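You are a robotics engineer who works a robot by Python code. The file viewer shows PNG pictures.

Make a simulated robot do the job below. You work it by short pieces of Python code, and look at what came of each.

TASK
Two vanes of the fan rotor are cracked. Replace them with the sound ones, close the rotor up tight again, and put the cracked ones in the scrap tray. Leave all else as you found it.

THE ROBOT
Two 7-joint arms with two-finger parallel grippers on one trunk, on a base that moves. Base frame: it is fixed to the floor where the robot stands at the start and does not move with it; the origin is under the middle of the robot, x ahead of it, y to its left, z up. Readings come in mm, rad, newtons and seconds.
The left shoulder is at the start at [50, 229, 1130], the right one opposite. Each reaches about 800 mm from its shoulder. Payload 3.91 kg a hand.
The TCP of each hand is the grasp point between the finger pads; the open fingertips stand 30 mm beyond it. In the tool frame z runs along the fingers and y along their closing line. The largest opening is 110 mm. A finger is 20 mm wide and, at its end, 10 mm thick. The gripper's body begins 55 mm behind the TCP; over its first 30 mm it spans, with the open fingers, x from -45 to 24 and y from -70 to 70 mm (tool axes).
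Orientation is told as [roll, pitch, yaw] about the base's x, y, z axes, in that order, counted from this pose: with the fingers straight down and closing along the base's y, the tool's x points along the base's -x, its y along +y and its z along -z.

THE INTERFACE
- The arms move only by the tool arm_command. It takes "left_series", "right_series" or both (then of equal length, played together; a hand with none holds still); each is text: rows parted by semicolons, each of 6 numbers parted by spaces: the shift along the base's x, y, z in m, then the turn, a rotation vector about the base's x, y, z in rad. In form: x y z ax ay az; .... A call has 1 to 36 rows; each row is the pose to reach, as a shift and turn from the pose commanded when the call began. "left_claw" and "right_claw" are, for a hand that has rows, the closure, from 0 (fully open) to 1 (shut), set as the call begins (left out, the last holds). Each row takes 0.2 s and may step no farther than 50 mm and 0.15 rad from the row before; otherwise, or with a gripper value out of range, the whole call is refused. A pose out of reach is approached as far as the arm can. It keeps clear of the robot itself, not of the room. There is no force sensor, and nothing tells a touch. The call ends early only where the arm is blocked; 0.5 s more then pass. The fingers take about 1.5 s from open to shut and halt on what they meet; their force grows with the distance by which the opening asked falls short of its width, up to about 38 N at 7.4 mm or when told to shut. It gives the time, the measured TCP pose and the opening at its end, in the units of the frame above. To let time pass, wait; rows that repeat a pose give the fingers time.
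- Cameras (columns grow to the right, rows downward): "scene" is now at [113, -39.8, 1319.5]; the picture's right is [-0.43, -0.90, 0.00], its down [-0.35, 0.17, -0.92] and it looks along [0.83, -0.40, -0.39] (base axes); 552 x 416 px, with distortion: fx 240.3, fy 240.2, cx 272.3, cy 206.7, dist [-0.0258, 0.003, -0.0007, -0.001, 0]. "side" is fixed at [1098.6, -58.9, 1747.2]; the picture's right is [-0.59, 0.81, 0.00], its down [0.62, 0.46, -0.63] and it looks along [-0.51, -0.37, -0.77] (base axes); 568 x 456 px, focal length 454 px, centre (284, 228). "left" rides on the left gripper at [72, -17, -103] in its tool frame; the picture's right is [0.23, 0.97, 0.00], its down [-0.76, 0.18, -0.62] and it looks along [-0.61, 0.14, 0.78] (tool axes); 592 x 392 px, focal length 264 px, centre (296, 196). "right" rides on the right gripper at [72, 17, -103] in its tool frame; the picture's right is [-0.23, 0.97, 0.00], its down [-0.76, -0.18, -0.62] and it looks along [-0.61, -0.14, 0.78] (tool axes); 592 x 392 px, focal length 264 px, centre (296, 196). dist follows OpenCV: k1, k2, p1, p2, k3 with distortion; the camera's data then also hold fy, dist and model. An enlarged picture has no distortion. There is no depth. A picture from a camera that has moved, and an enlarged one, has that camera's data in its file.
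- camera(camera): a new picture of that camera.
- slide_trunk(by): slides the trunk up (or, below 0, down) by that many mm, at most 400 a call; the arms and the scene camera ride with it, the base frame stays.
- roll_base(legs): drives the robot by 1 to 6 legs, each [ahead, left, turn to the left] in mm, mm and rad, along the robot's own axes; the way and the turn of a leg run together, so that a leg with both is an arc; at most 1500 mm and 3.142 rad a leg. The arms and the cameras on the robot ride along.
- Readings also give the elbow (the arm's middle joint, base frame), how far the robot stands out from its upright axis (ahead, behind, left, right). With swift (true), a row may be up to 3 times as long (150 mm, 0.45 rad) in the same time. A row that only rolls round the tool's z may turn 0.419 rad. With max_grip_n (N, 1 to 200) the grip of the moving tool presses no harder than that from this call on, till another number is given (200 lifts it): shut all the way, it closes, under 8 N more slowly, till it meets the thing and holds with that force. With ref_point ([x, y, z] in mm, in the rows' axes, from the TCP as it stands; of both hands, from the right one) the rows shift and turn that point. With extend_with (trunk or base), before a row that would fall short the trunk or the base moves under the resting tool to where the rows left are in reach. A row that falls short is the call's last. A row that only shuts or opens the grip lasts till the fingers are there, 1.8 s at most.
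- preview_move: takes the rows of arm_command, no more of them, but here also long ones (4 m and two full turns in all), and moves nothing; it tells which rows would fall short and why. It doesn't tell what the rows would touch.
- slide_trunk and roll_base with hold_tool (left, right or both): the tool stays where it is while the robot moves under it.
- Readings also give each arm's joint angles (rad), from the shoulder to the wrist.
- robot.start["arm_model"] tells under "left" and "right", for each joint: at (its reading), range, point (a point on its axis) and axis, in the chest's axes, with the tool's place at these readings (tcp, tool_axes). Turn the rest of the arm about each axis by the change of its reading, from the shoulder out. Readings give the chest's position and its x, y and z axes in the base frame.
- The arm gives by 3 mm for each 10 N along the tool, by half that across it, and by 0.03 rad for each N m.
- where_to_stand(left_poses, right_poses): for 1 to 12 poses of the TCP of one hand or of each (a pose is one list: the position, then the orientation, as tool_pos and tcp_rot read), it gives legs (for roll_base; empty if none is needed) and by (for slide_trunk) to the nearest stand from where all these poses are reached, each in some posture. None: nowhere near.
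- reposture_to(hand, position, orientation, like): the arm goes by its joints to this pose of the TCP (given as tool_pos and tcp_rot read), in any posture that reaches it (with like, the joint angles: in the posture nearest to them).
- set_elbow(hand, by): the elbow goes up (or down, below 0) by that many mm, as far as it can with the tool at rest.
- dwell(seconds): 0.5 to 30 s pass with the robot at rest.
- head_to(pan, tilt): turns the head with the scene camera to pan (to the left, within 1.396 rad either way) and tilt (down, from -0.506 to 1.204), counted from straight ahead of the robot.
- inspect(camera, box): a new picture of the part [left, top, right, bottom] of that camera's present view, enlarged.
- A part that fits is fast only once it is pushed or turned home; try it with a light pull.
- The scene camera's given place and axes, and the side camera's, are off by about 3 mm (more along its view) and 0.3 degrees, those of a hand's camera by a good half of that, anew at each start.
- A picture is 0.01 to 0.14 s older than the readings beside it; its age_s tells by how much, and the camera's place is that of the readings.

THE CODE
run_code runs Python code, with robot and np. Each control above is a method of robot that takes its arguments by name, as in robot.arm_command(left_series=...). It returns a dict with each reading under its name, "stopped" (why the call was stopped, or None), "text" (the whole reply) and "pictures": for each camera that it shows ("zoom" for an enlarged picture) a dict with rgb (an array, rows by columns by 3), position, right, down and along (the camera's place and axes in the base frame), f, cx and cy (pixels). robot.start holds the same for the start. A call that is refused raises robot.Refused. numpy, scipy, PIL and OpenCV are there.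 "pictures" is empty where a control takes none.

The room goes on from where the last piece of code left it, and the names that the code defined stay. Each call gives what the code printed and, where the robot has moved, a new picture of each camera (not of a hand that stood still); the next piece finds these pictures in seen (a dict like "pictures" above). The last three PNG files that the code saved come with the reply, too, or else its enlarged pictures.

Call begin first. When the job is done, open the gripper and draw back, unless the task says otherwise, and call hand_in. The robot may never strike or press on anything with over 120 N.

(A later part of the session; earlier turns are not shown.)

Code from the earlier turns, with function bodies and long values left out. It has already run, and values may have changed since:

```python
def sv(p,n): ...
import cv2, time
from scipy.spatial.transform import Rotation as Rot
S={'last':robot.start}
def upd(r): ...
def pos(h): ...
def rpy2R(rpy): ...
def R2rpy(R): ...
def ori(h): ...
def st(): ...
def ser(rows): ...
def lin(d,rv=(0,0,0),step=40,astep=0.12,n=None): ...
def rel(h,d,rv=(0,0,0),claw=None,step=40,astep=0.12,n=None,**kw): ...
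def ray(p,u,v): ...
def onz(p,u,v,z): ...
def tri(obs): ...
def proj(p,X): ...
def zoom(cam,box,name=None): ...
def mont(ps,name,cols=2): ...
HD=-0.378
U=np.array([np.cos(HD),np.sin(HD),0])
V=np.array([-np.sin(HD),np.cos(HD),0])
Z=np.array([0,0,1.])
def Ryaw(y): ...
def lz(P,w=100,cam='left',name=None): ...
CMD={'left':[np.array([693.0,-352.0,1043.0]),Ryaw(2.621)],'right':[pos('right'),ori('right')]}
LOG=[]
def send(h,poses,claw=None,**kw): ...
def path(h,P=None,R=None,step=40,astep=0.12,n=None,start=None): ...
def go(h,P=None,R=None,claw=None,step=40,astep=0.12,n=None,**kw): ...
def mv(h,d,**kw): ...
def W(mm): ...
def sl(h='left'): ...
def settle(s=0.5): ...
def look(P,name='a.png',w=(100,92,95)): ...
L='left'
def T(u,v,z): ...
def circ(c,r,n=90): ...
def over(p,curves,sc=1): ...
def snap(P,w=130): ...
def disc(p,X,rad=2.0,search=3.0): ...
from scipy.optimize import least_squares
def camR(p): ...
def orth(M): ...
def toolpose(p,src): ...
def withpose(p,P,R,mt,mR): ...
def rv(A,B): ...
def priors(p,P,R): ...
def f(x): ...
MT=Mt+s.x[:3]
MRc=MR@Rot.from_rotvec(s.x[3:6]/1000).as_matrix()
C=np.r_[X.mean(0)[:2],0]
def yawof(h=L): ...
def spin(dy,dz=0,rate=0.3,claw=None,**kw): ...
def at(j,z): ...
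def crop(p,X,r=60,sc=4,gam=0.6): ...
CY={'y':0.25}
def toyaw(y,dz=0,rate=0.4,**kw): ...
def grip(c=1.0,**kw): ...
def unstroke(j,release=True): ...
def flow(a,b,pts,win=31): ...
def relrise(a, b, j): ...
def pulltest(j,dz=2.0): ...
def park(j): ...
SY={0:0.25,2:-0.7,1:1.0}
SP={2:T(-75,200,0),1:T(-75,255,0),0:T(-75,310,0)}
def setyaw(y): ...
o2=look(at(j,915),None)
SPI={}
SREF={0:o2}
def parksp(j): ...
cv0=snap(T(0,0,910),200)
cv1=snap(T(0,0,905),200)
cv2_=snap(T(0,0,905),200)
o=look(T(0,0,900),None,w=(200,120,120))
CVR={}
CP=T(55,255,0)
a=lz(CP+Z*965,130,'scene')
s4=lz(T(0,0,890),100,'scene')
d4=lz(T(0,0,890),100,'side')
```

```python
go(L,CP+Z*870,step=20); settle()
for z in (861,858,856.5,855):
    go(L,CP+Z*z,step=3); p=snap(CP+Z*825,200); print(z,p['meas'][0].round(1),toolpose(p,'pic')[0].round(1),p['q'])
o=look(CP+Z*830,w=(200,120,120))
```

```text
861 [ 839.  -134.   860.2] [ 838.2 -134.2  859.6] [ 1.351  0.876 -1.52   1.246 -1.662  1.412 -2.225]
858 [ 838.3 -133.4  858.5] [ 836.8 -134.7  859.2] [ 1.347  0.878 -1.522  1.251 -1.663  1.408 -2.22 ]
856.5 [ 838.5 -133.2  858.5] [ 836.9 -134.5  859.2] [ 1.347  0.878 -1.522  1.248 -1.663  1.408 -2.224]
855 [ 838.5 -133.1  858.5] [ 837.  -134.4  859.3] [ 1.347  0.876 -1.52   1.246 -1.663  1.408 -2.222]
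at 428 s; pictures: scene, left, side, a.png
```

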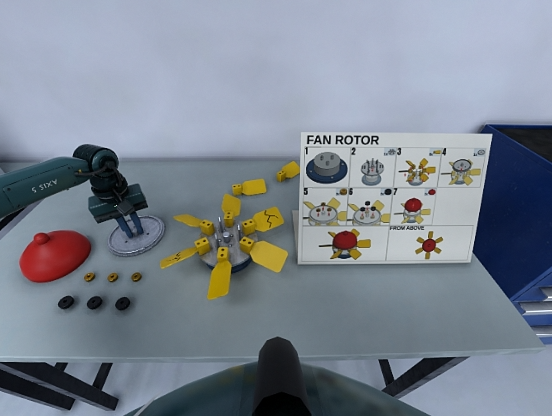

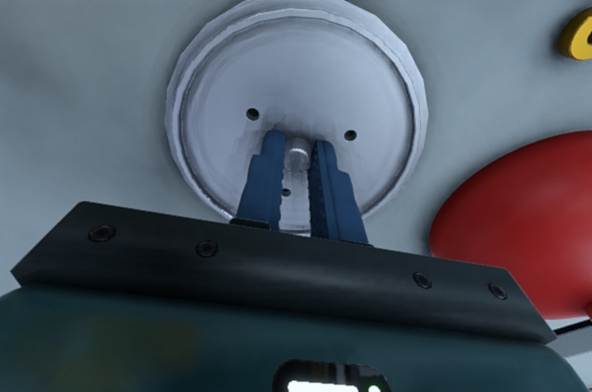

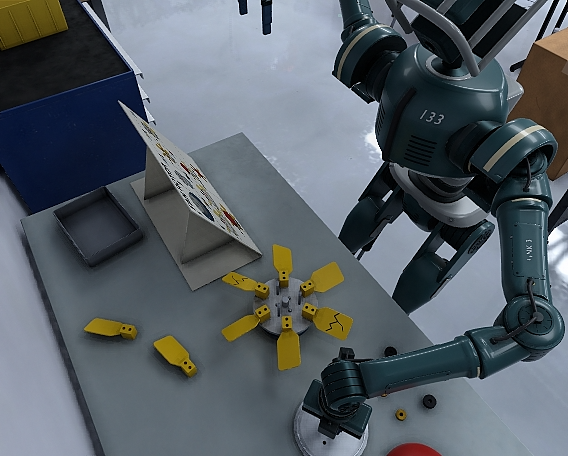

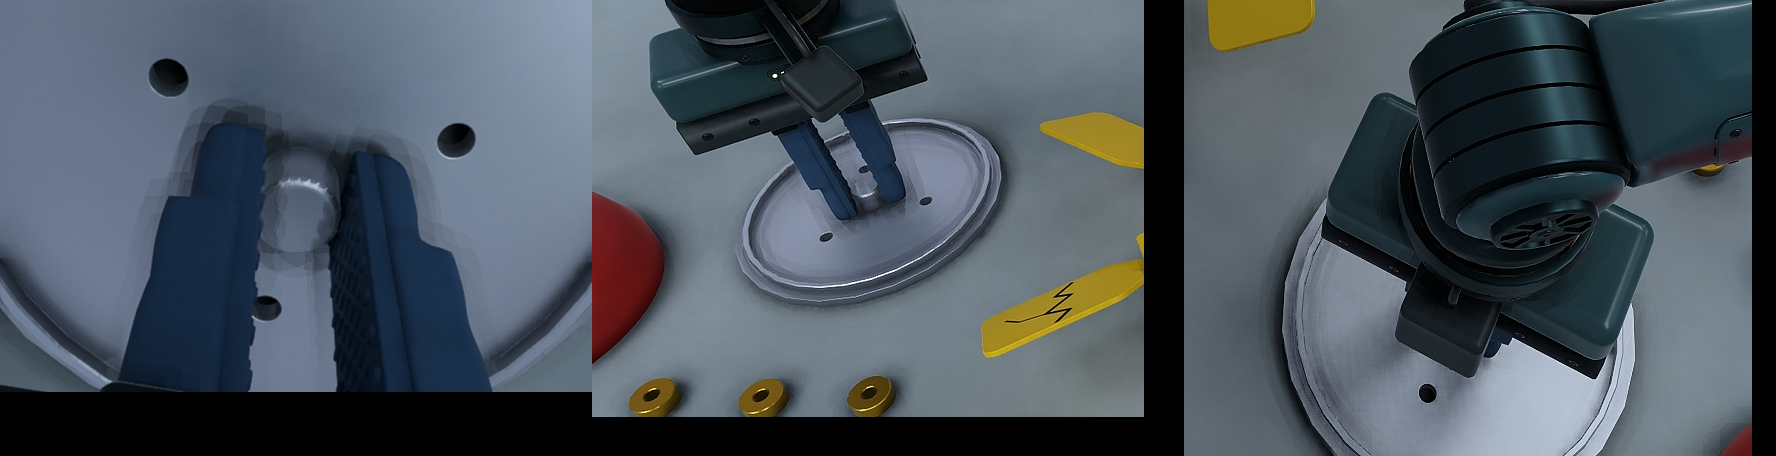

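```python
go(L,CP+Z*858.3); grip(W(26)); cvt=snap(CP+Z*828,200); go(L,CP+Z*990,step=20)
go(L,T(0,0,1010),claw=W(110)); 
HV=[]
for y in (0.158,1.7,3.3):
    toyaw(y,rate=0.3); HV.append(snap(T(0,0,895),250)); sl()
mont(HV,'a.png',2)
```

```text
left cmd [ 692.9 -350.9 1010. ] err [-1.   0.1 -0.7] [-1. -2. -2.] yaw 0.156 w 110.0 [1.574, 0.504, -1.419, 1.588, -1.567, 1.723, -1.515] t 434.5
left cmd [ 692.9 -350.9 1010. ] err [-1.   0.5 -0.7] [-0. -5.  1.] yaw 1.701 w 110.0 [1.581, 0.506, -1.431, 1.59, -1.566, 1.714, 0.028] t 436.8
left cmd [ 692.9 -350.9 1010. ] err [ 0.1 -0.4 -1.6] [ 4. -0. -5.] yaw -2.988 w 110.0 [1.574, 0.499, -1.424, 1.581, -1.567, 1.723, 1.621] t 438.8
at 439 s; pictures: scene, left, side, a.png
```

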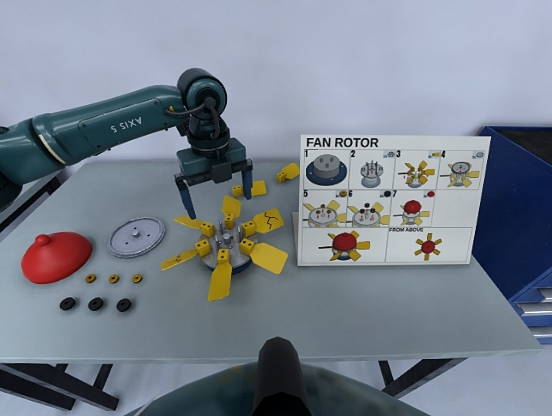

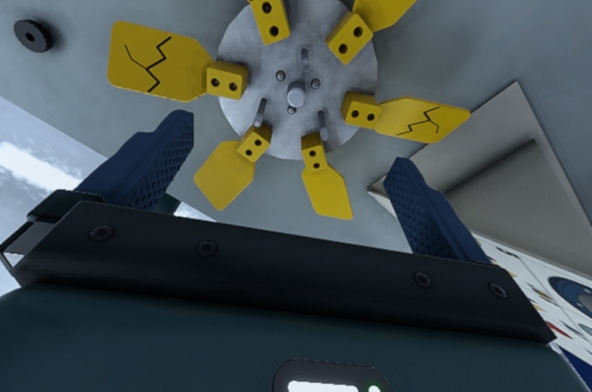

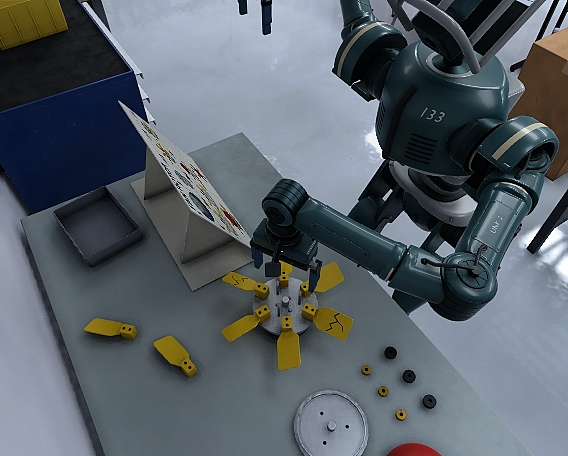

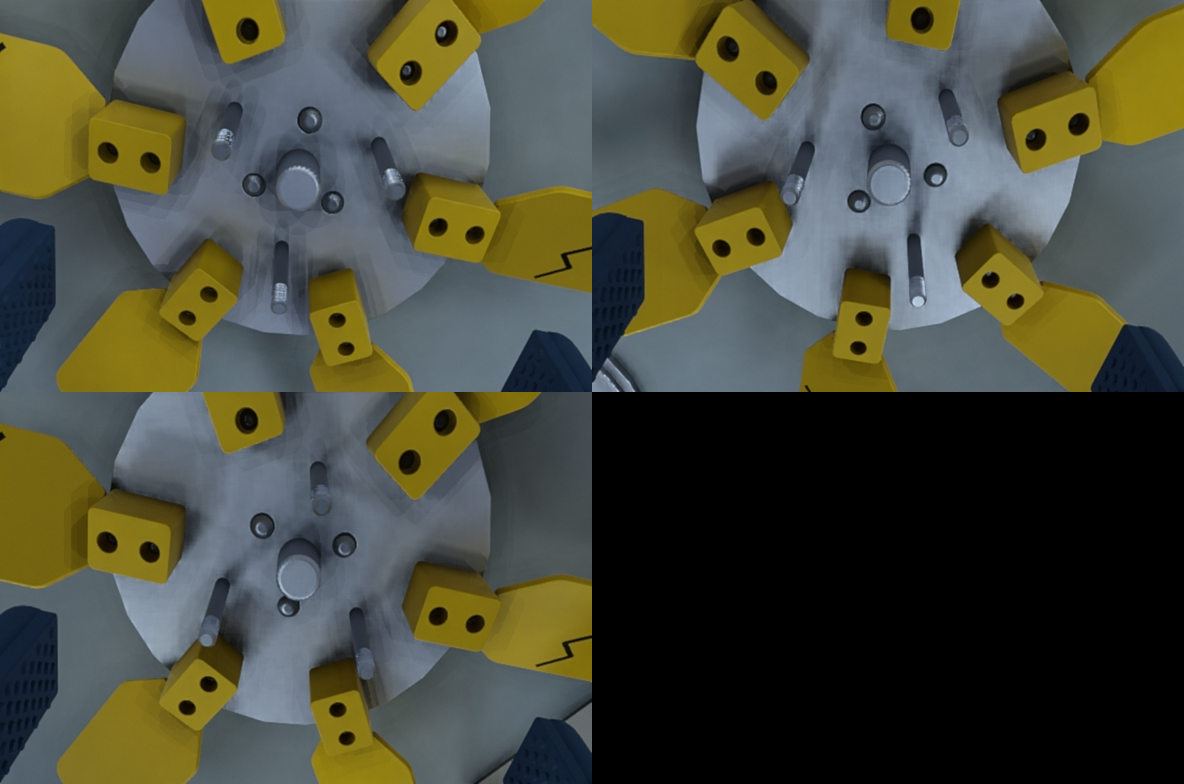

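```python
def best(p,usecmd=True):
    Pp,Rp=toolpose(p,'pic'); w=np.array([1/0.7**2 if usecmd else 0,1/0.9**2,1/0.8**2]); w/=w.sum()
    P=w[0]*p['cmd'][0]+w[1]*p['meas'][0]+w[2]*Pp
    R=orth(0.07*p['cmd'][1]+0.465*p['meas'][1]+0.465*Rp)
    q=withpose(p,P,R,MT,MRc); q['tool']=(P,R); return q
def hole(p,X,rad=3.7,search=3.5,thr=None):
    c=proj(p,X); z=(np.array(X)-p['position'])@p['along']; s=p['f']/z
    im=p['rgb'].astype(np.float32); g=cv2.GaussianBlur((im[...,0]+im[...,1])/2-im[...,2],(0,0),0.7)
    Hh,Ww=g.shape
    if not(s*5<c[0]<Ww-s*5 and s*5<c[1]<Hh-s*5): return None
    yy,xx=np.mgrid[:Hh,:Ww]
    gb=cv2.GaussianBlur(g,(0,0),s*rad*0.5)
    m=(xx-c[0])**2+(yy-c[1])**2<(search*s)**2
    y0,x0=np.unravel_index(np.argmin(np.where(m,gb,1e9)),g.shape)
    m2=(xx-x0)**2+(yy-y0)**2<(rad*1.65*s)**2
    th=np.percentile(g[m2],85)*(thr or 0.8)
    n,lab=cv2.connectedComponents(((g<th)&m2).astype(np.uint8))
    mm=(lab==lab[y0,x0]).astype(np.uint8)
    cs,_=cv2.findContours(mm,cv2.RETR_EXTERNAL,cv2.CHAIN_APPROX_NONE)
    cn=max(cs,key=len)
    if len(cn)<8: return None
    (ex,ey),(a,b),an=cv2.fitEllipse(cn)
    return np.array([ex+.5,ey+.5]),(max(a,b)+1)/s/2
def pol(a,r,z): return C+np.array([r*np.cos(a),r*np.sin(a),z])
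HB=[best(p) for p in HV]
print(tri([(HB[0],108,152),(HB[1],721,248-0) if 0 else (HB[2],475,623-392)]),tri([(HB[0],150,162),(HB[2],438,616-392)]))
for k in range(6):
    a=0.682+k*np.pi/3; out=[]
    for r_ in (48,62):
        X=pol(a,r_,894); ob=[];rr=[]
        for q in HB:
            h=hole(q,X)
            if h: ob.append((q,*h[0])); rr.append(round(h[1],2))
        if len(ob)>1:
            x,e=tri(ob); d=x-C; print(k,x,e,rr,'r %.1f a %.3f'%(np.hypot(*d[:2]),np.arctan2(d[1],d[0])))
```

```text
(array([ 703.7, -414.4,  894.8]), [0.1, 0.1]) (array([ 701.2, -400.5,  895.7]), [0.2, 0.2])
0 [ 731.8 -318.3  895.6] [0.3, 0.4, 0.2] [np.float64(3.66), np.float64(3.85), np.float64(4.28)] r 50.7 a 0.698
0 [ 742.6 -309.4  895.3] [0.3, 0.3] [np.float64(3.7), np.float64(3.83)] r 64.7 a 0.696
1 [ 684.2 -300.5  895.6] [0.3, 0.4, 0.2] [np.float64(3.86), np.float64(3.65), np.float64(3.99)] r 51.1 a 1.742
1 [ 681.8 -286.7  895.1] [0.3, 0.4, 0.3] [np.float64(3.91), np.float64(3.61), np.float64(4.13)] r 65.2 a 1.743
2 [ 645.  -333.   895.5] [0.3, 0.5, 0.4] [np.float64(4.19), np.float64(3.66), np.float64(3.72)] r 51.2 a 2.784
2 [ 631.9 -328.1  895.2] [0.3, 0.5, 0.4] [np.float64(4.33), np.float64(3.7), np.float64(3.68)] r 65.2 a 2.784
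3 [ 653.6 -383.1  895.6] [0.3, 0.4, 0.3] [np.float64(4.3), np.float64(4.08), np.float64(3.7)] r 50.8 a -2.456
3 [ 642.3 -392.3  894.2] [0.3, 0.3] [np.float64(4.2), np.float64(3.68)] r 65.4 a -2.456
4 [ 701.3 -400.7  895.5] [0.3, 0.4, 0.2] [np.float64(4.02), np.float64(4.28), np.float64(3.94)] r 50.5 a -1.404
4 [ 703.7 -414.3  895.6] [0.0, 0.0] [np.float64(4.1), np.float64(4.02)] r 64.3 a -1.403
5 [ 740.3 -368.2  895.5] [0.3, 0.4, 0.2] [np.float64(3.66), np.float64(4.23), np.float64(4.28)] r 50.4 a -0.350
5 [ 753.5 -373.1  895.2] [0.3, 0.4, 0.2] [np.float64(3.73), np.float64(4.33), np.float64(4.45)] r 64.5 a -0.351
at 439 s; pictures: none, as the robot has not moved
```

```python
def uv(P): d=np.array(P,float)[:2]-C[:2]; return np.array([d@U[:2],d@V[:2]])
def endpose(legs):
    x,y,h=S['last']['robot x, y, heading']
    for a,l,t in legs:
        x+=a*np.cos(h)-l*np.sin(h); y+=a*np.sin(h)+l*np.cos(h); h+=t
    return x,y,h
res=[]
for u in (240,280,320,360,400,440):
  for v in (0,-140,-470):
    for h in('left','right'):
        r=robot.where_to_stand(**{h+'_poses':[list(T(u,v,870))+[0,0,HD+0.5]]})
        if r.get('legs') is None: print(u,v,h,r['text']); continue
        x,y,hd=endpose(r['legs']); q=uv([x,y]); print(u,v,h,'edge dist %.0f v %.0f head %.2f by %s'%(-236-q[0],q[1],hd-HD,r['by']))
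```

```text
240 0 left edge dist 255 v -102 head -1.05 by -100.0
240 0 right edge dist 255 v 48 head 1.04 by -100.0
240 -140 left edge dist 255 v -177 head -1.05 by -100.0
240 -140 right edge dist 255 v -102 head 1.04 by -100.0
240 -470 left edge dist 181 v -327 head -1.05 by -200.0
240 -470 right edge dist 181 v -327 head 1.57 by 0.0
280 0 left edge dist 180 v -27 head -1.57 by -200.0
280 0 right edge dist 180 v -102 head 1.57 by -200.0
280 -140 left edge dist 180 v -102 head -1.57 by -200.0
280 -140 right edge dist 181 v -252 head 1.57 by 0.0
280 -470 left edge dist 181 v -327 head -1.57 by 0.0
280 -470 right edge dist 181 v -327 head 1.57 by -100.0
320 0 left edge dist 180 v 48 head -1.57 by -200.0
320 0 right edge dist 180 v -27 head 1.57 by -200.0
320 -140 left edge dist 180 v -102 head -1.57 by -200.0
320 -140 right edge dist 181 v -252 head 1.57 by -100.0
320 -470 left edge dist 181 v -327 head -1.57 by -100.0
320 -470 right edge dist 181 v -327 head 1.57 by -100.0
360 0 left edge dist 180 v 48 head -1.57 by -200.0
360 0 right edge dist 180 v -102 head 1.57 by -200.0
360 -140 left edge dist 180 v -102 head -1.57 by -200.0
360 -140 right edge dist 181 v -252 head 1.57 by -100.0
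360 -470 left edge dist 181 v -327 head -1.57 by -100.0
360 -470 right edge dist 181 v -327 head 1.57 by -100.0
400 0 left legs: None
by: None
400 0 right legs: None
by: None
400 -140 left legs: None
by: None
400 -140 right legs: None
by: None
400 -470 left legs: None
by: None
400 -470 right legs: None
by: None
440 0 left legs: None
by: None
440 0 right legs: None
by: None
440 -140 left legs: None
by: None
440 -140 right legs: None
by: None
440 -470 left legs: None
by: None
440 -470 right legs: None
by: None
at 439 s; pictures: scene, side
```

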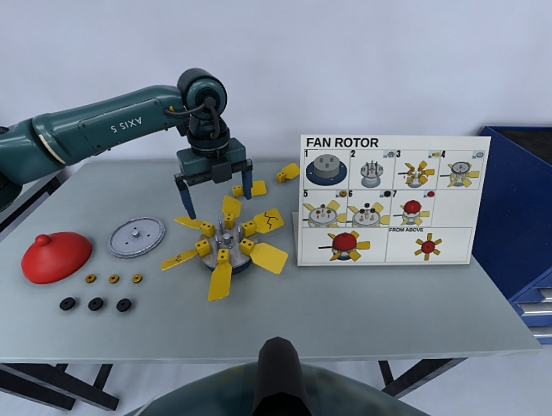

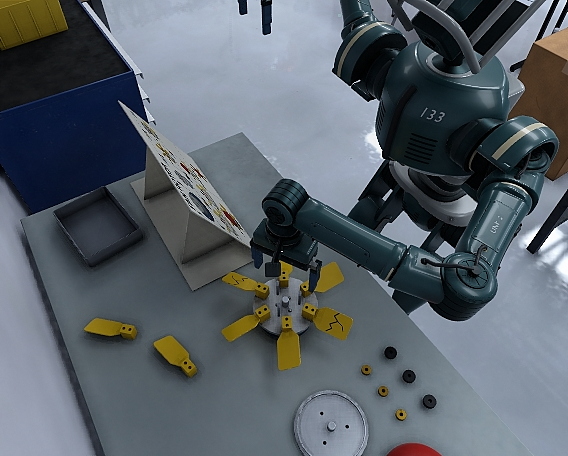

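```python
AM=robot.start['arm_model']
def fk(h,q):
    m=AM[h]; R=np.eye(3); t=np.zeros(3); pts=[]
    for i in range(7):
        p=np.array(m['point'][i]); a=np.array(m['axis'][i]); a=a/np.linalg.norm(a)
        pts.append(R@p+t)
        Ri=Rot.from_rotvec(a*(q[i]-m['at'][i])).as_matrix()
        t=R@(p-Ri@p)+t; R=R@Ri
    return R@np.array(m['tcp'])+t, R@np.array(m['tool_axes']).T, pts
def chest(): return np.array(S['last']['chest position']), np.array(S['last']['chest axes']).T
cp,cR=chest(); print(cR)
P,R,pts=fk(L,S['last']['left_joint angles']); print(cp+cR@P,pos(L),cp+cR@pts[3],S['last']['left_elbow'],rv(cR@R,ori(L)))
def stand(edge,v,rel,z=1130):
    return T(-236-edge,v,z),Rot.from_rotvec([0,0,HD+rel]).as_matrix()
def ik(h,ch,P,R,q0,ez=None):
    lo,hi=np.array(AM[h]['range']).T; lo=lo.copy();hi=hi.copy(); lo[6]=-4;hi[6]=4
    def f(q):
        p,r,pts=fk(h,q); e=np.r_[ch[0]+ch[1]@p-P,rv(ch[1]@r,R)*0.3,(q-q0)*0.05]
        if ez is not None: e=np.r_[e,((ch[0]+ch[1]@pts[3])[2]-ez)*0.02]
        return e
    s=least_squares(f,np.clip(q0,lo+.06,hi-.06),bounds=(lo+.05,hi-.05))
    p,r,pts=fk(h,s.x); pts=[ch[0]+ch[1]@x for x in pts]
    return s.x,np.linalg.norm(s.fun[:6]),pts
def carddist(pts):
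    cs=[T(111-157*t,v,1088-262*t) for v in np.linspace(-587,-172,22) for t in np.linspace(0,1,6)]
    cs=np.array(cs); out=[]
    for a,b in((pts[1],pts[3]),(pts[3],pts[5])):
        s=np.array([a+(b-a)*t for t in np.linspace(0,1,20)]); out.append(round(np.min(np.linalg.norm(s[:,None]-cs[None],axis=2))))
    return out
def rep(name,ch,P,yaw,ez,q0=None):
    q0=np.array([1.57,0.9,-1.4,1.3,-1.5,1.6,0]) if q0 is None else q0
    q,e,pts=ik(L,ch,P,Ryaw(yaw),q0,ez); print(name,'err %.1f'%e,q.round(2),'elbow',uv(pts[3]).round(),pts[3][2].round(),'card',carddist(pts))
SA=np.array([935.6,-598.4,860]);SB=np.array([917.3,-436,860]);TR=T(270,-470,880)
for edge,v,rel_,z in [(205,-50,-1.2,1130),(205,50,-1.2,1130),(205,0,-1.5,1130),(205,-100,-1.2,1130)]:
    print(edge,v,rel_,z); ch=stand(edge,v,rel_,z)
    for ez in(1100,1250): rep('A',ch,SA,-1.10,ez); rep('B',ch,SB,-1.70,ez)
for edge,v,rel_,z in [(205,-400,-1.3,1130),(205,-400,-1.3,1230),(205,-400,-1.5,1280),(205,-300,-1.5,1230),(205,-450,-1.5,1230)]:
    print(edge,v,rel_,z); ch=stand(edge,v,rel_,z)
    for ez in(1150,1400): rep('T',ch,TR,1.2,ez)
```

```text
[[ 0.9271  0.3748  0.    ]
 [-0.3748  0.9271  0.    ]
 [ 0.      0.      1.    ]]
[ 691.75044401 -350.17436964 1009.1543542 ] [ 693.  -351.3 1008.4] [ 641.03774492  -57.99497312 1154.77556296] [644.6, -61.1, 1152.8] [-0.01389003  0.23003106  0.72913647]
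205 -50 -1.2 1130
A err 0.0 [ 0.79  1.45 -0.94  1.05 -1.58  1.4  -3.08] elbow [93. 53.] 1100.0 card [224, 159]
B err 0.0 [ 1.77  2.03 -1.91  1.59 -1.66  1.41 -3.68] elbow [ 16. 198.] 1100.0 card [323, 221]
A err 0.0 [ 2.08  1.41 -2.52  1.05 -1.27  1.23 -3.11] elbow [96. 40.] 1145.0 card [219, 155]
B err 0.0 [ 0.3   2.04 -1.2   1.59 -0.95  0.8  -3.86] elbow [ 46. 117.] 1250.0 card [311, 217]
205 50 -1.2 1130
A err 0.0 [ 1.35  1.17 -1.52  0.79 -1.52  1.4  -3.05] elbow [99. 60.] 1100.0 card [233, 163]
B err 0.0 [ 1.97  1.8  -2.12  1.55 -1.65  1.41 -3.48] elbow [ 60. 239.] 1100.0 card [376, 221]
A err 0.0 [ 1.82  1.07 -2.52  0.79 -0.94  1.18 -3.13] elbow [96. 35.] 1154.0 card [218, 153]
B err 0.0 [-0.21  2.03 -0.67  1.55 -0.9   0.8  -3.68] elbow [ 70. 151.] 1250.0 card [351, 221]
205 0 -1.5 1130
A err 0.0 [ 1.9   1.85 -2.03  1.09 -1.58  1.4  -3.1 ] elbow [89. 49.] 1100.0 card [219, 157]
B err 0.0 [ 1.69  2.36 -1.82  1.58 -1.66  1.41 -3.73] elbow [  7. 187.] 1100.0 card [313, 221]
A err 0.0 [-0.57  2.03 -0.93  1.09 -0.02  0.87 -3.65] elbow [ 80. -90.] 1228.0 card [165, 113]
B err 0.0 [ 0.78  2.22 -1.76  1.58 -0.94  0.8  -3.91] elbow [ 41. 107.] 1250.0 card [303, 215]
205 -100 -1.2 1130
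A err 0.0 [ 2.26  1.6  -2.52  1.12 -1.47  1.33 -3.14] elbow [84. 37.] 1119.0 card [209, 150]
B err 0.0 [ 1.74  2.12 -1.87  1.56 -1.66  1.41 -3.8 ] elbow [ -6. 169.] 1100.0 card [299, 221]
A err 0.0 [-0.85  2.21 -0.6   1.12 -0.02  0.85 -3.71] elbow [  81. -104.] 1233.0 card [162, 110]
B err 0.0 [ 0.58  2.06 -1.45  1.56 -1.01  0.85 -3.95] elbow [ 29. 103.] 1239.0 card [294, 214]
205 -400 -1.3 1130
T err 0.0 [ 1.21  1.81 -1.52  1.42 -1.44  1.29 -0.67] elbow [  74. -256.] 1150.0 card [72, 44]
T err 0.0 [-0.58  2.28 -0.85  1.42 -0.    0.72 -1.39] elbow [  60. -433.] 1282.0 card [194, 100]
205 -400 -1.3 1230
T err 0.0 [ 2.13  1.78 -2.52  1.3  -1.58  1.17 -0.69] elbow [  78. -271.] 1188.0 card [106, 68]
T err 0.0 [-0.91  2.11 -0.58  1.3  -0.01  0.59 -1.39] elbow [  89. -438.] 1308.0 card [218, 116]
205 -400 -1.5 1280
T err 0.0 [ 2.32  2.22 -2.33  1.21 -1.94  1.32 -0.86] elbow [  38. -297.] 1150.0 card [96, 36]
T err 0.0 [-0.66  1.8  -0.89  1.21 -0.01  0.54 -1.48] elbow [  99. -456.] 1317.0 card [229, 120]
205 -300 -1.5 1230
T err 0.0 [ 2.33  1.94 -2.48  1.22 -1.75  1.31 -0.64] elbow [  80. -252.] 1150.0 card [69, 45]
T err 0.0 [-0.85  2.02 -0.66  1.22 -0.    0.64 -1.28] elbow [  82. -416.] 1299.0 card [212, 112]
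205 -450 -1.5 1230
T err 0.0 [ 1.97  2.24 -2.1   1.33 -1.77  1.31 -0.89] elbow [  32. -305.] 1150.0 card [101, 34]
T err 0.0 [-0.12  1.9  -1.44  1.33 -0.01  0.57 -1.59] elbow [  91. -475.] 1311.0 card [221, 117]
at 439 s; pictures: none, as the robot has not moved
```

```python
A1=1.7425; G1=np.array([683.0,-293.6,0])
toyaw(A1,rate=0.3); go(L,G1+Z*965,claw=W(33)); go(L,G1+Z*935,step=10); v0=snap(G1+Z*895,130); sl()
go(L,G1+Z*907,step=5); v1=snap(G1+Z*890,130); sl()
o=look(G1+Z*890,None,w=(200,92,95)); mont([v0,v1]+o,'a.png',3)
```

```text
left cmd [ 683.  -293.6  935. ] err [-1.4  1.   1. ] [ 1. -8. -3.] yaw 1.739 w 32.7 [1.454, 0.705, -1.497, 1.799, -1.665, 1.588, 0.072] t 443.1
left cmd [ 683.  -293.6  907. ] err [-0.6  0.6 -1.6] [ 1. -8. -3.] yaw 1.739 w 32.7 [1.403, 0.7, -1.524, 1.784, -1.717, 1.536, 0.066] t 445.1
at 445 s; pictures: scene, left, side, a.png
```

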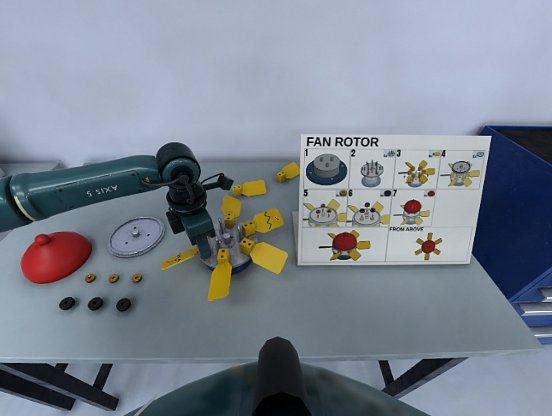

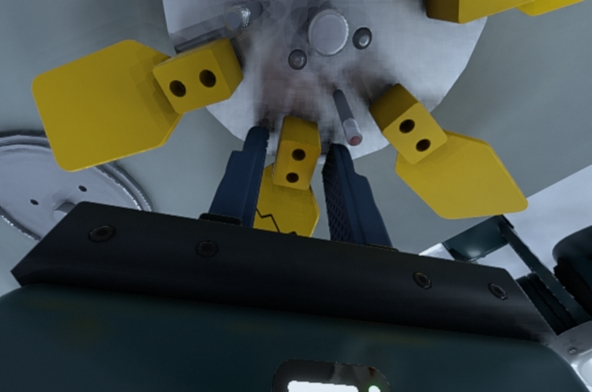

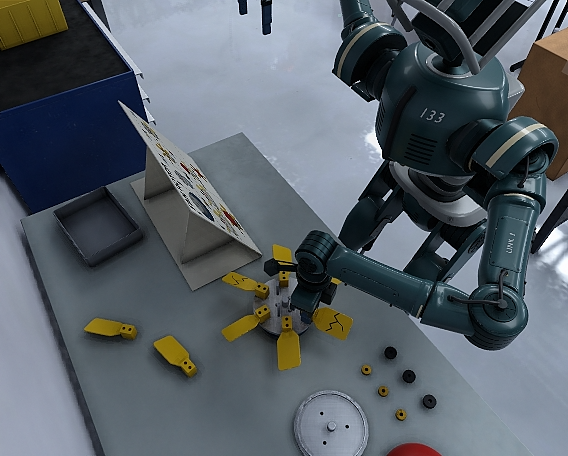

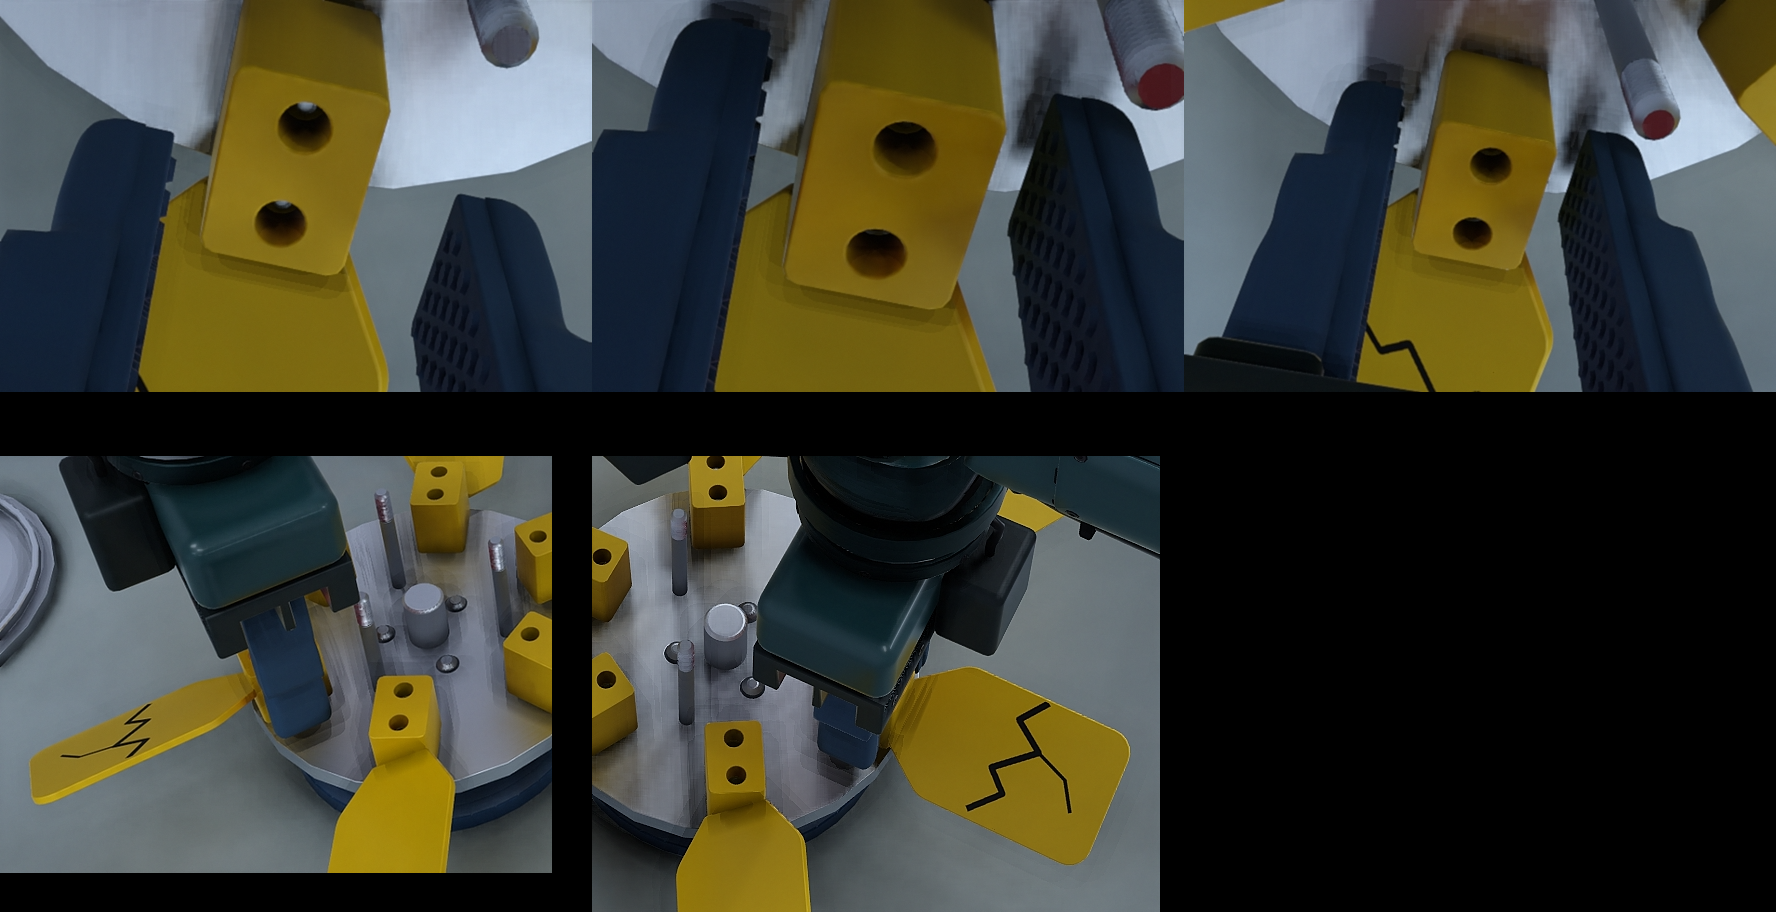

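```python
DBOX=[222,245,352,350]
def hubref(): return zoom('side',DBOX)
def hubmove(a):
    b=hubref(); return flow(a,b,[proj(a,pol(0.697,58,897)+[.8,-2,0]),proj(a,pol(-0.35,58,897)+[.8,-2,0]),proj(a,pol(-1.40,58,897)+[.8,-2,0])],41).round(1).tolist()
h0=hubref()
grip(1.0); VR={907:snap(G1+Z*890,200)}; sl(); print(hubmove(h0))
for z in (912,920,928,934,940,950):
    go(L,G1+Z*z,step=2); VR[z]=snap(G1+Z*(z-25),200); sl(); m=hubmove(h0); print(m)
    if np.abs(m).max()>4: break
mont(list(VR.values())[1:],'a.png',3)
```

```text
left cmd [ 683.  -293.6  907. ] err [-0.5  0.6 -1.5] [ 1. -8. -3.] yaw 1.739 w 19.5 [1.403, 0.702, -1.524, 1.784, -1.717, 1.536, 0.066] t 446.4
[[1.2999999523162842, -0.30000001192092896], [0.800000011920929, 0.20000000298023224], [-0.0, 0.20000000298023224]]
left cmd [ 683.  -293.6  912. ] err [ 1.2  1.5 -1.3] [ 1. -6. -3.] yaw 1.739 w 19.5 [1.412, 0.698, -1.518, 1.78, -1.707, 1.546, 0.063] t 448.1
[[-0.6000000238418579, -0.20000000298023224], [-0.4000000059604645, -0.699999988079071], [0.10000000149011612, -0.6000000238418579]]
left cmd [ 683.  -293.6  920. ] err [-1.3  1.4 -1.6] [  1. -12.  -2.] yaw 1.74 w 19.5 [1.424, 0.7, -1.511, 1.789, -1.698, 1.562, 0.068] t 449.6
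[[-0.30000001192092896, -0.699999988079071], [-0.20000000298023224, -1.0], [0.30000001192092896, -1.0]]
left cmd [ 683.  -293.6  928. ] err [-0.5  1.3 -3.4] [ -1. -10.  -2.] yaw 1.74 w 19.5 [1.435, 0.703, -1.503, 1.792, -1.684, 1.573, 0.066] t 451.0
[[-0.10000000149011612, -0.699999988079071], [-0.10000000149011612, -0.8999999761581421], [0.30000001192092896, -0.8999999761581421]]
left cmd [ 683.  -293.6  934. ] err [-0.1  1.1 -0.4] [ -1. -10.  -2.] yaw 1.74 w 19.5 [1.447, 0.703, -1.494, 1.794, -1.672, 1.587, 0.068] t 452.4
[[-0.10000000149011612, -0.699999988079071], [-0.10000000149011612, -0.8999999761581421], [0.30000001192092896, -0.8999999761581421]]
left cmd [ 683.  -293.6  940. ] err [ 0.8  2.2 -0.9] [ 1. -9. -3.] yaw 1.739 w 19.5 [1.456, 0.705, -1.487, 1.792, -1.662, 1.597, 0.065] t 453.8
[[-0.10000000149011612, -0.699999988079071], [-0.10000000149011612, -0.8999999761581421], [0.30000001192092896, -0.8999999761581421]]
left cmd [ 683.  -293.6  950. ] err [ 0.3  0.3 -1.5] [ 1. -9. -3.] yaw 1.739 w 19.5 [1.471, 0.702, -1.477, 1.792, -1.646, 1.616, 0.068] t 455.6
[[-0.10000000149011612, -0.699999988079071], [-0.10000000149011612, -0.8999999761581421], [0.30000001192092896, -0.8999999761581421]]
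at 456 s; pictures: scene, left, side, a.png
```

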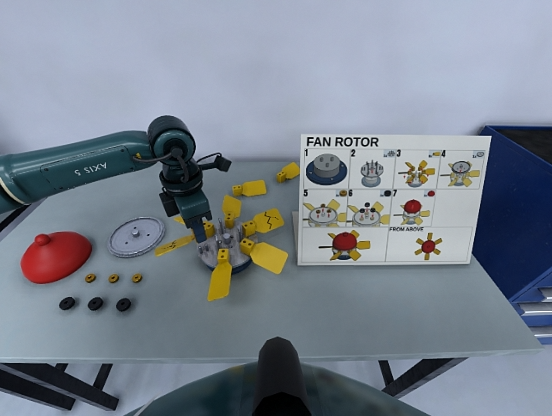

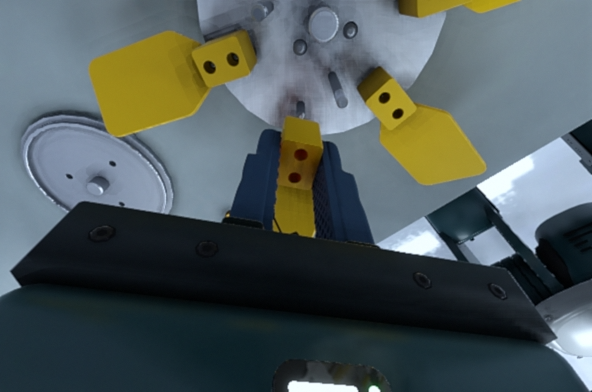

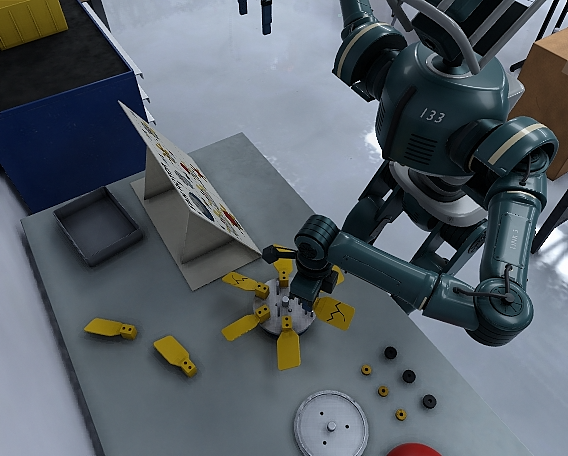

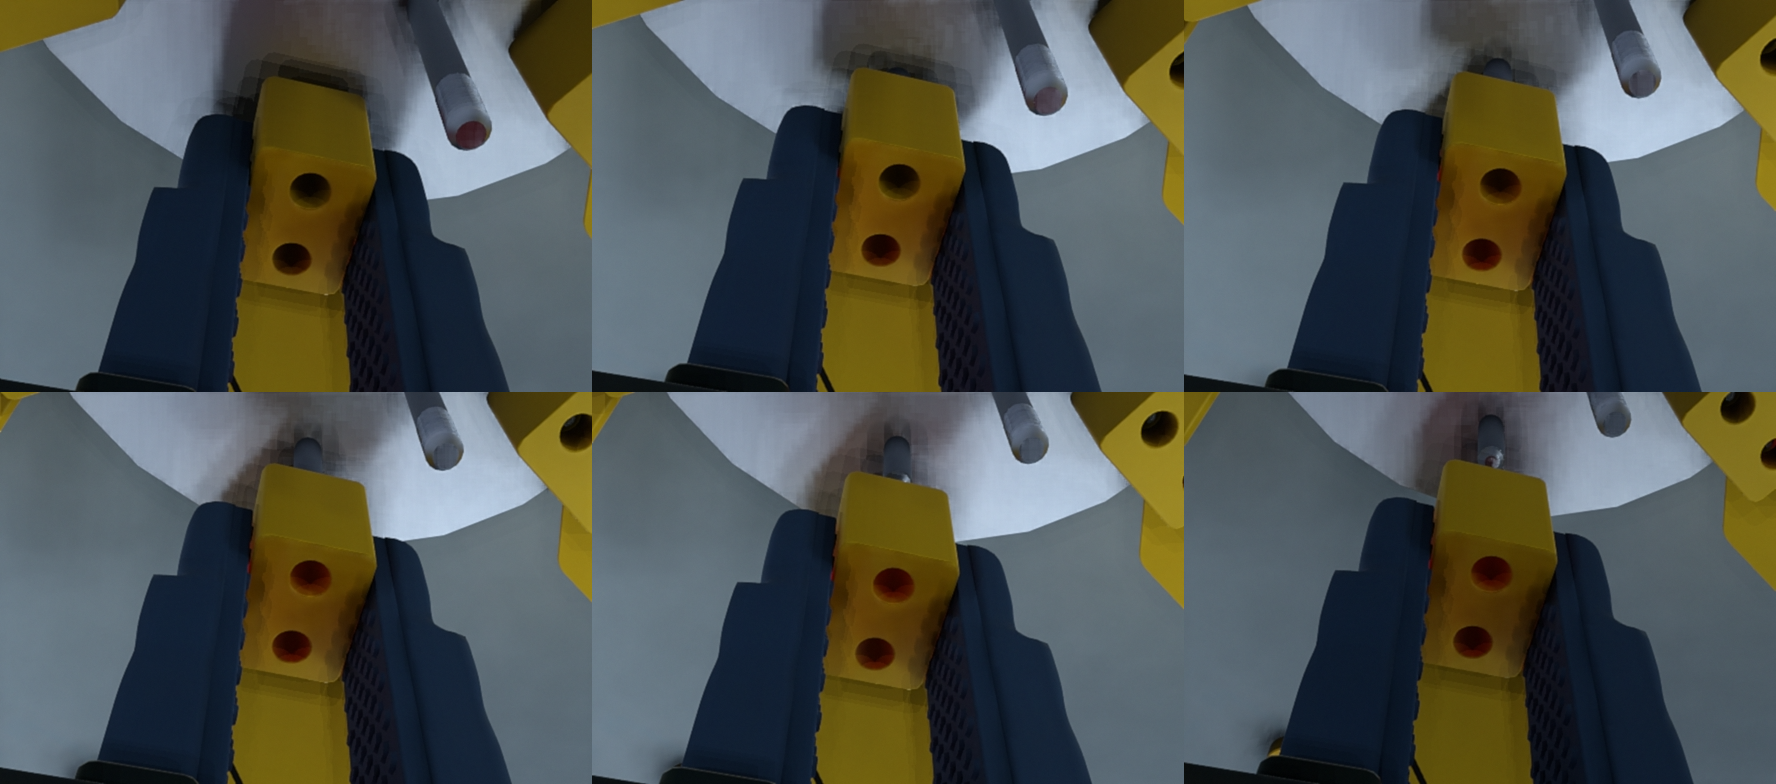

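```python
def resync():
    settle()
    for h in('left','right'): CMD[h]=[pos(h),Ryaw(S['last'][h+'_tcp_rot'][2])]
def basest():
    x,y,h=S['last']['robot x, y, heading']; q=uv([x,y]); print('edge %.0f v %.0f rel %.3f chest z %.0f'%(-236-q[0],q[1],h-HD,S['last']['chest position'][2]),'hands',uv(pos('left')).round(),pos('left')[2],uv(pos('right')).round(),pos('right')[2],S['last']['stands out'])
def drive_to(edge,v):
    x,y,h=S['last']['robot x, y, heading']; d=T(-236-edge,v,0)[:2]-[x,y]
    r=upd(robot.roll_base(legs=[[float(d@[np.cos(h),np.sin(h)]),float(d@[-np.sin(h),np.cos(h)]),0]])); resync(); basest(); return r
def turn_to(rel_):
    h=S['last']['robot x, y, heading'][2]; r=upd(robot.roll_base(legs=[[0,0,float(HD+rel_-h)]])); resync(); basest(); return r
def trunk_to(z):
    r=upd(robot.slide_trunk(by=float(z-S['last']['chest position'][2]))); resync(); basest(); return r
go(L,G1+Z*1000,step=15)
pn=[lz(pol(1.742,58,885),92,'scene'),lz(pol(1.742,58,885),95,'side')]
go(L,T(-60,250,1110),step=30); sl()
pn=[lz(pol(1.742,58,885),92,'scene'),lz(pol(1.742,58,885),95,'side')]
mont([crop(p,pol(1.742,58,880),80,4) for p in pn],'a.png')
trunk_to(1240); sl()
```

```text
left cmd [ 729.4  -96.4 1110. ] err [ 0.1  2.1 -1. ] [-2. -7. -3.] yaw 1.739 w 19.5 [1.81, 1.152, -1.375, 1.733, -1.403, 1.955, -0.394] t 458.9
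edge 255 v -102 rel -0.004 chest z 1242 hands [-60. 252.] 1204.1 [-271. -579.] 1299.0 [504.0, 295.0, 569.0, 554.0]
left cmd [ 730.4  -94.6 1204.1] err [0. 0. 0.] [ 1. -9.  0.] yaw 1.739 w 19.5 [1.805, 1.155, -1.381, 1.74, -1.407, 1.946, -0.393] t 461.1
at 461 s; pictures: scene, right, left, side, a.png
```

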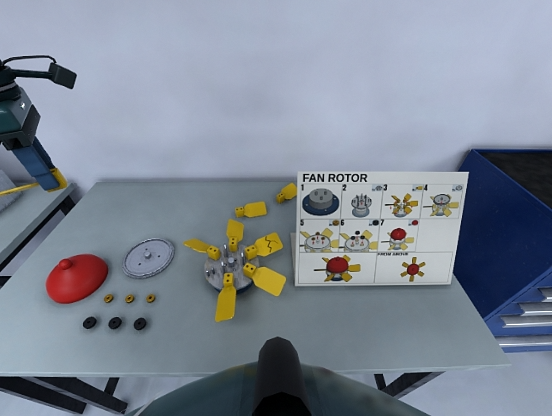

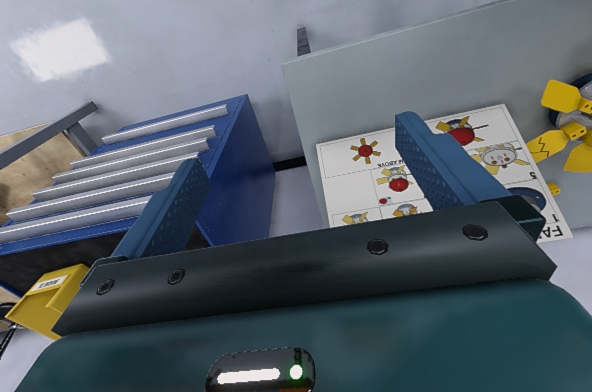

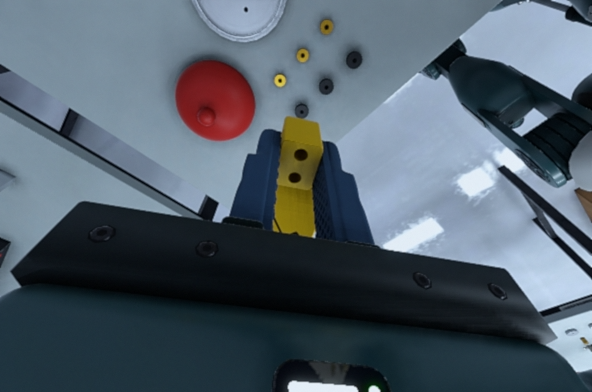

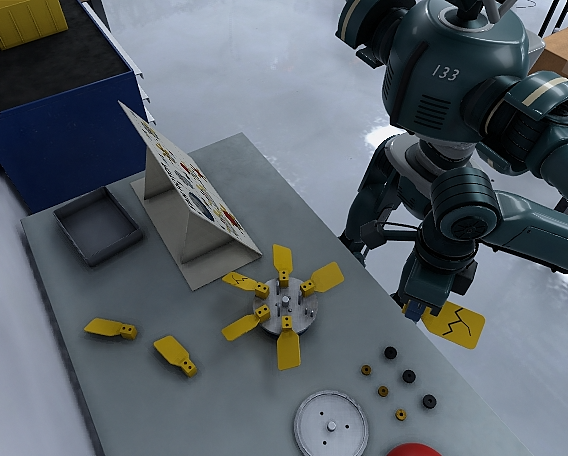

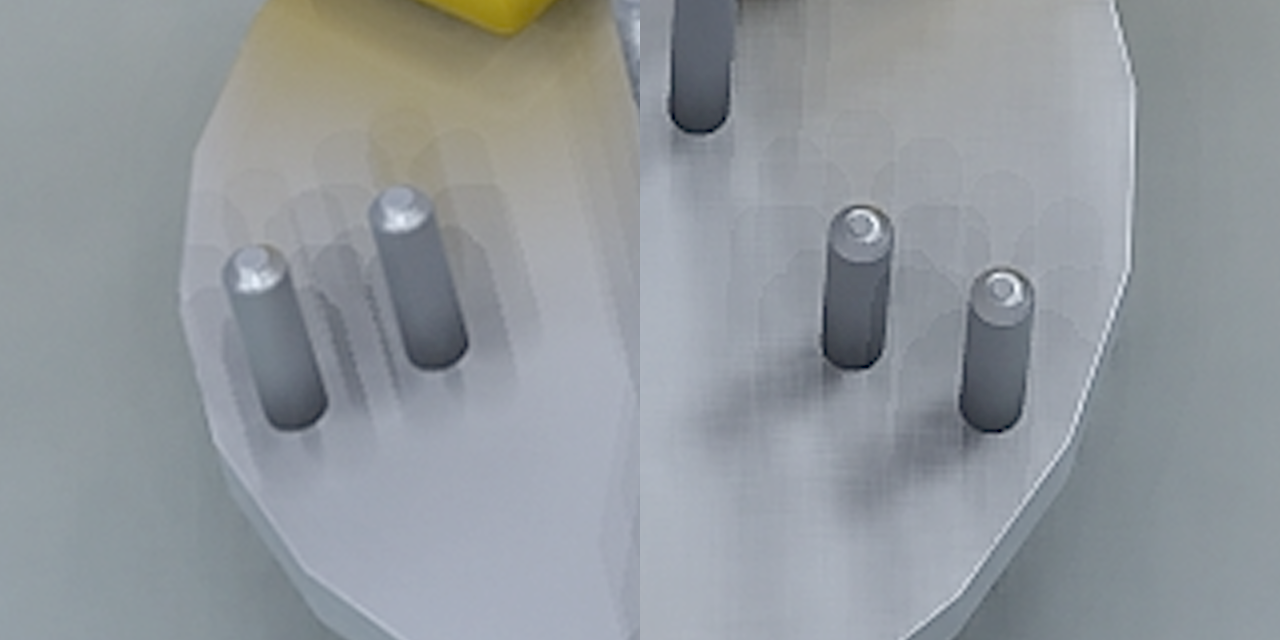

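```python
go(L,T(-261,418,1204),step=35); sl(); print(S['last']['left_elbow'])
turn_to(-1.3)
upd(robot.head_to(pan=1.1,tilt=0.75))
drive_to(255,-350); sl()
```

```text
!! time_s: 463.1
left_tool_pos: [666.7, 21.6, 1201.1]
left_tcp_rot: [-0.004, 0.001, 1.742]
left_grip_width: 19.5
left_joint angles: [1.805, 1.557, -1.318, 1.946, -1.379, 2.018, -0.585]
left_elbow: [470.7, 205.7, 1259.4]
left hand out of reach, approached as far as the arm can: row 5 (row 5: joint 6 at its end (1 is at the shoulder); short by 31.0 mm and 0.0 rad)
right_tool_pos: [227.0, -789.1, 1299.1
left cmd [ 604.6  133.9 1204. ] err [  62.1 -112.3   -2.9] [-0. -4.  3.] yaw 1.742 w 19.5 [1.805, 1.557, -1.318, 1.946, -1.379, 2.018, -0.585] t 463.1
[470.7, 205.7, 1259.4]
edge 253 v -106 rel -1.329 chest z 1246 hands [  21. -313.] 1201.1 [-894. -434.] 1300.7 [403.0, 295.0, 596.0, 555.0]
edge 251 v -351 rel -1.322 chest z 1248 hands [  20. -556.] 1199.2 [-896. -679.] 1299.6 [403.0, 295.0, 596.0, 555.0]
left cmd [ 506.6 -874.8 1199.2] err [0. 0. 0.] [-4.  0.  0.] yaw 0.42 w 19.5 [1.805, 1.557, -1.318, 1.944, -1.379, 2.016, -0.586] t 471.7
at 472 s; pictures: scene, right, left, side
```

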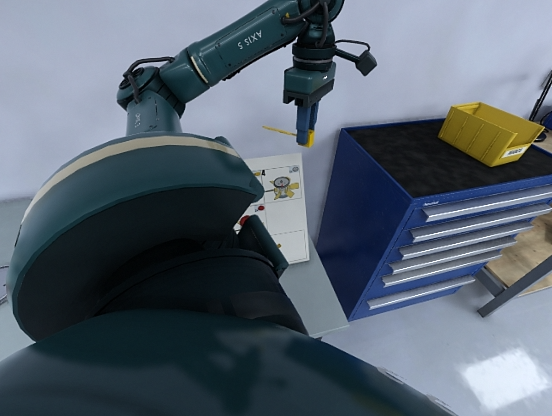

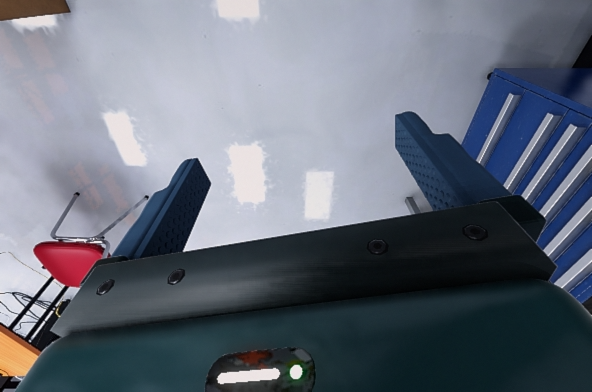

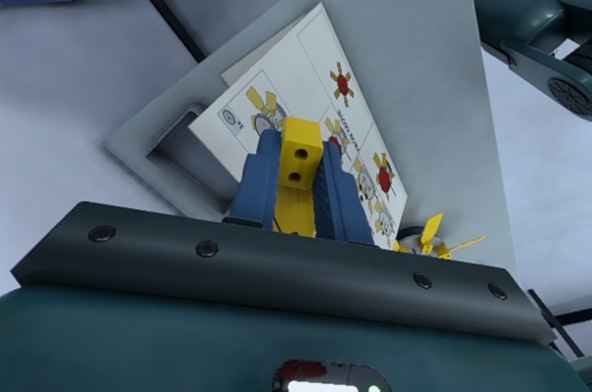

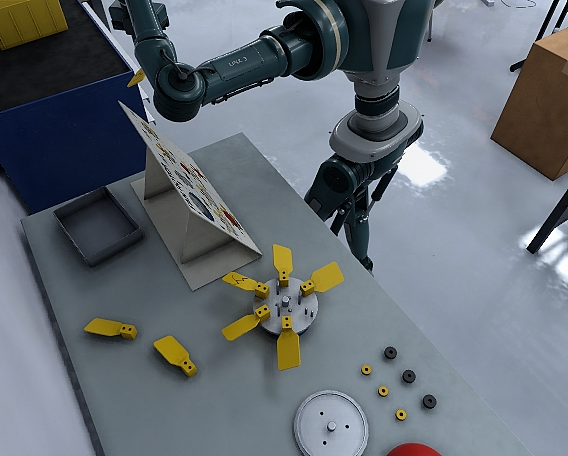

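```python
class Halt(Exception): pass
def send(h,poses,claw=None,**kw):
    P0,Rc=CMD[h]
    rows=[list((np.array(P)-P0)/1000)+list(Rot.from_matrix(R@Rc.T).as_rotvec()) for P,R in poses]
    a={h+'_series':ser(rows)}
    if claw is not None: a[h+'_claw']=float(claw)
    r=upd(robot.arm_command(**a,**kw))
    CMD[h]=[np.array(poses[-1][0],float),poses[-1][1]]
    e=pos(h)-CMD[h][0]; er=Rot.from_matrix(ori(h)@CMD[h][1].T).as_rotvec()
    LOG.append((h,CMD[h][0].copy(),e,er))
    if r.get('stopped') or 'short' in r['text'] or 'blocked' in r['text']:
        print('!!',r['text'][:600]); CMD[h]=[pos(h),ori(h)]; raise Halt()
    return r
sd=seen['side']
for z in (750,800,850): print(z,[uv(onz(sd,u,v,z)).round() for u,v in((337,182),(325,195),(345,165),(308,205))])
print('table edge',uv(onz(sd,320,222,820)),uv(onz(sd,400,309,820)))
a=zoom('side',[270,100,430,260],'a.png')
zt=zoom('side',[45,178,150,272],'b.png')
def armpts():
    cp,cR=chest(); return [cp+cR@x for x in fk(L,S['last']['left_joint angles'])[2]]
print(carddist(armpts()))
for edge in(251,225,205):
    ch=stand(edge,-350,-1.32,1245); rep('T',ch,T(300,-505,870),1.35,1400); rep('T',ch,T(250,-505,870),1.35,1400)
```

```text
750 [array([-399., -337.]), array([-336., -312.]), array([-466., -385.]), array([-269., -305.])]
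800 [array([-365., -299.]), array([-305., -275.]), array([-429., -345.]), array([-242., -269.])]
850 [array([-332., -261.]), array([-275., -238.]), array([-392., -304.]), array([-215., -232.])]
table edge [-224.64214771 -186.55023422] [-230.85357099  125.39666095]
[180, 180]
T err 0.3 [ 1.3   1.1  -2.52  0.42 -0.44  1.07 -1.03] elbow [  45. -412.] 1189.0 card [121, 60]
T err 0.0 [ 1.65  1.32 -2.52  0.96 -0.95  0.91 -0.68] elbow [  58. -355.] 1235.0 card [157, 73]
T err 0.1 [ 1.52  1.23 -2.52  0.76 -0.74  0.95 -0.84] elbow [  81. -380.] 1223.0 card [139, 91]
T err 0.0 [ 1.74  1.4  -2.52  1.13 -1.14  0.9  -0.53] elbow [  84. -331.] 1240.0 card [154, 83]
T err 0.0 [ 1.63  1.3  -2.52  0.93 -0.92  0.91 -0.71] elbow [ 103. -359.] 1234.0 card [147, 104]
T err 0.0 [ 1.8   1.45 -2.52  1.24 -1.27  0.91 -0.42] elbow [ 103. -315.] 1240.0 card [152, 90]
at 472 s; pictures: a.png, b.png
```

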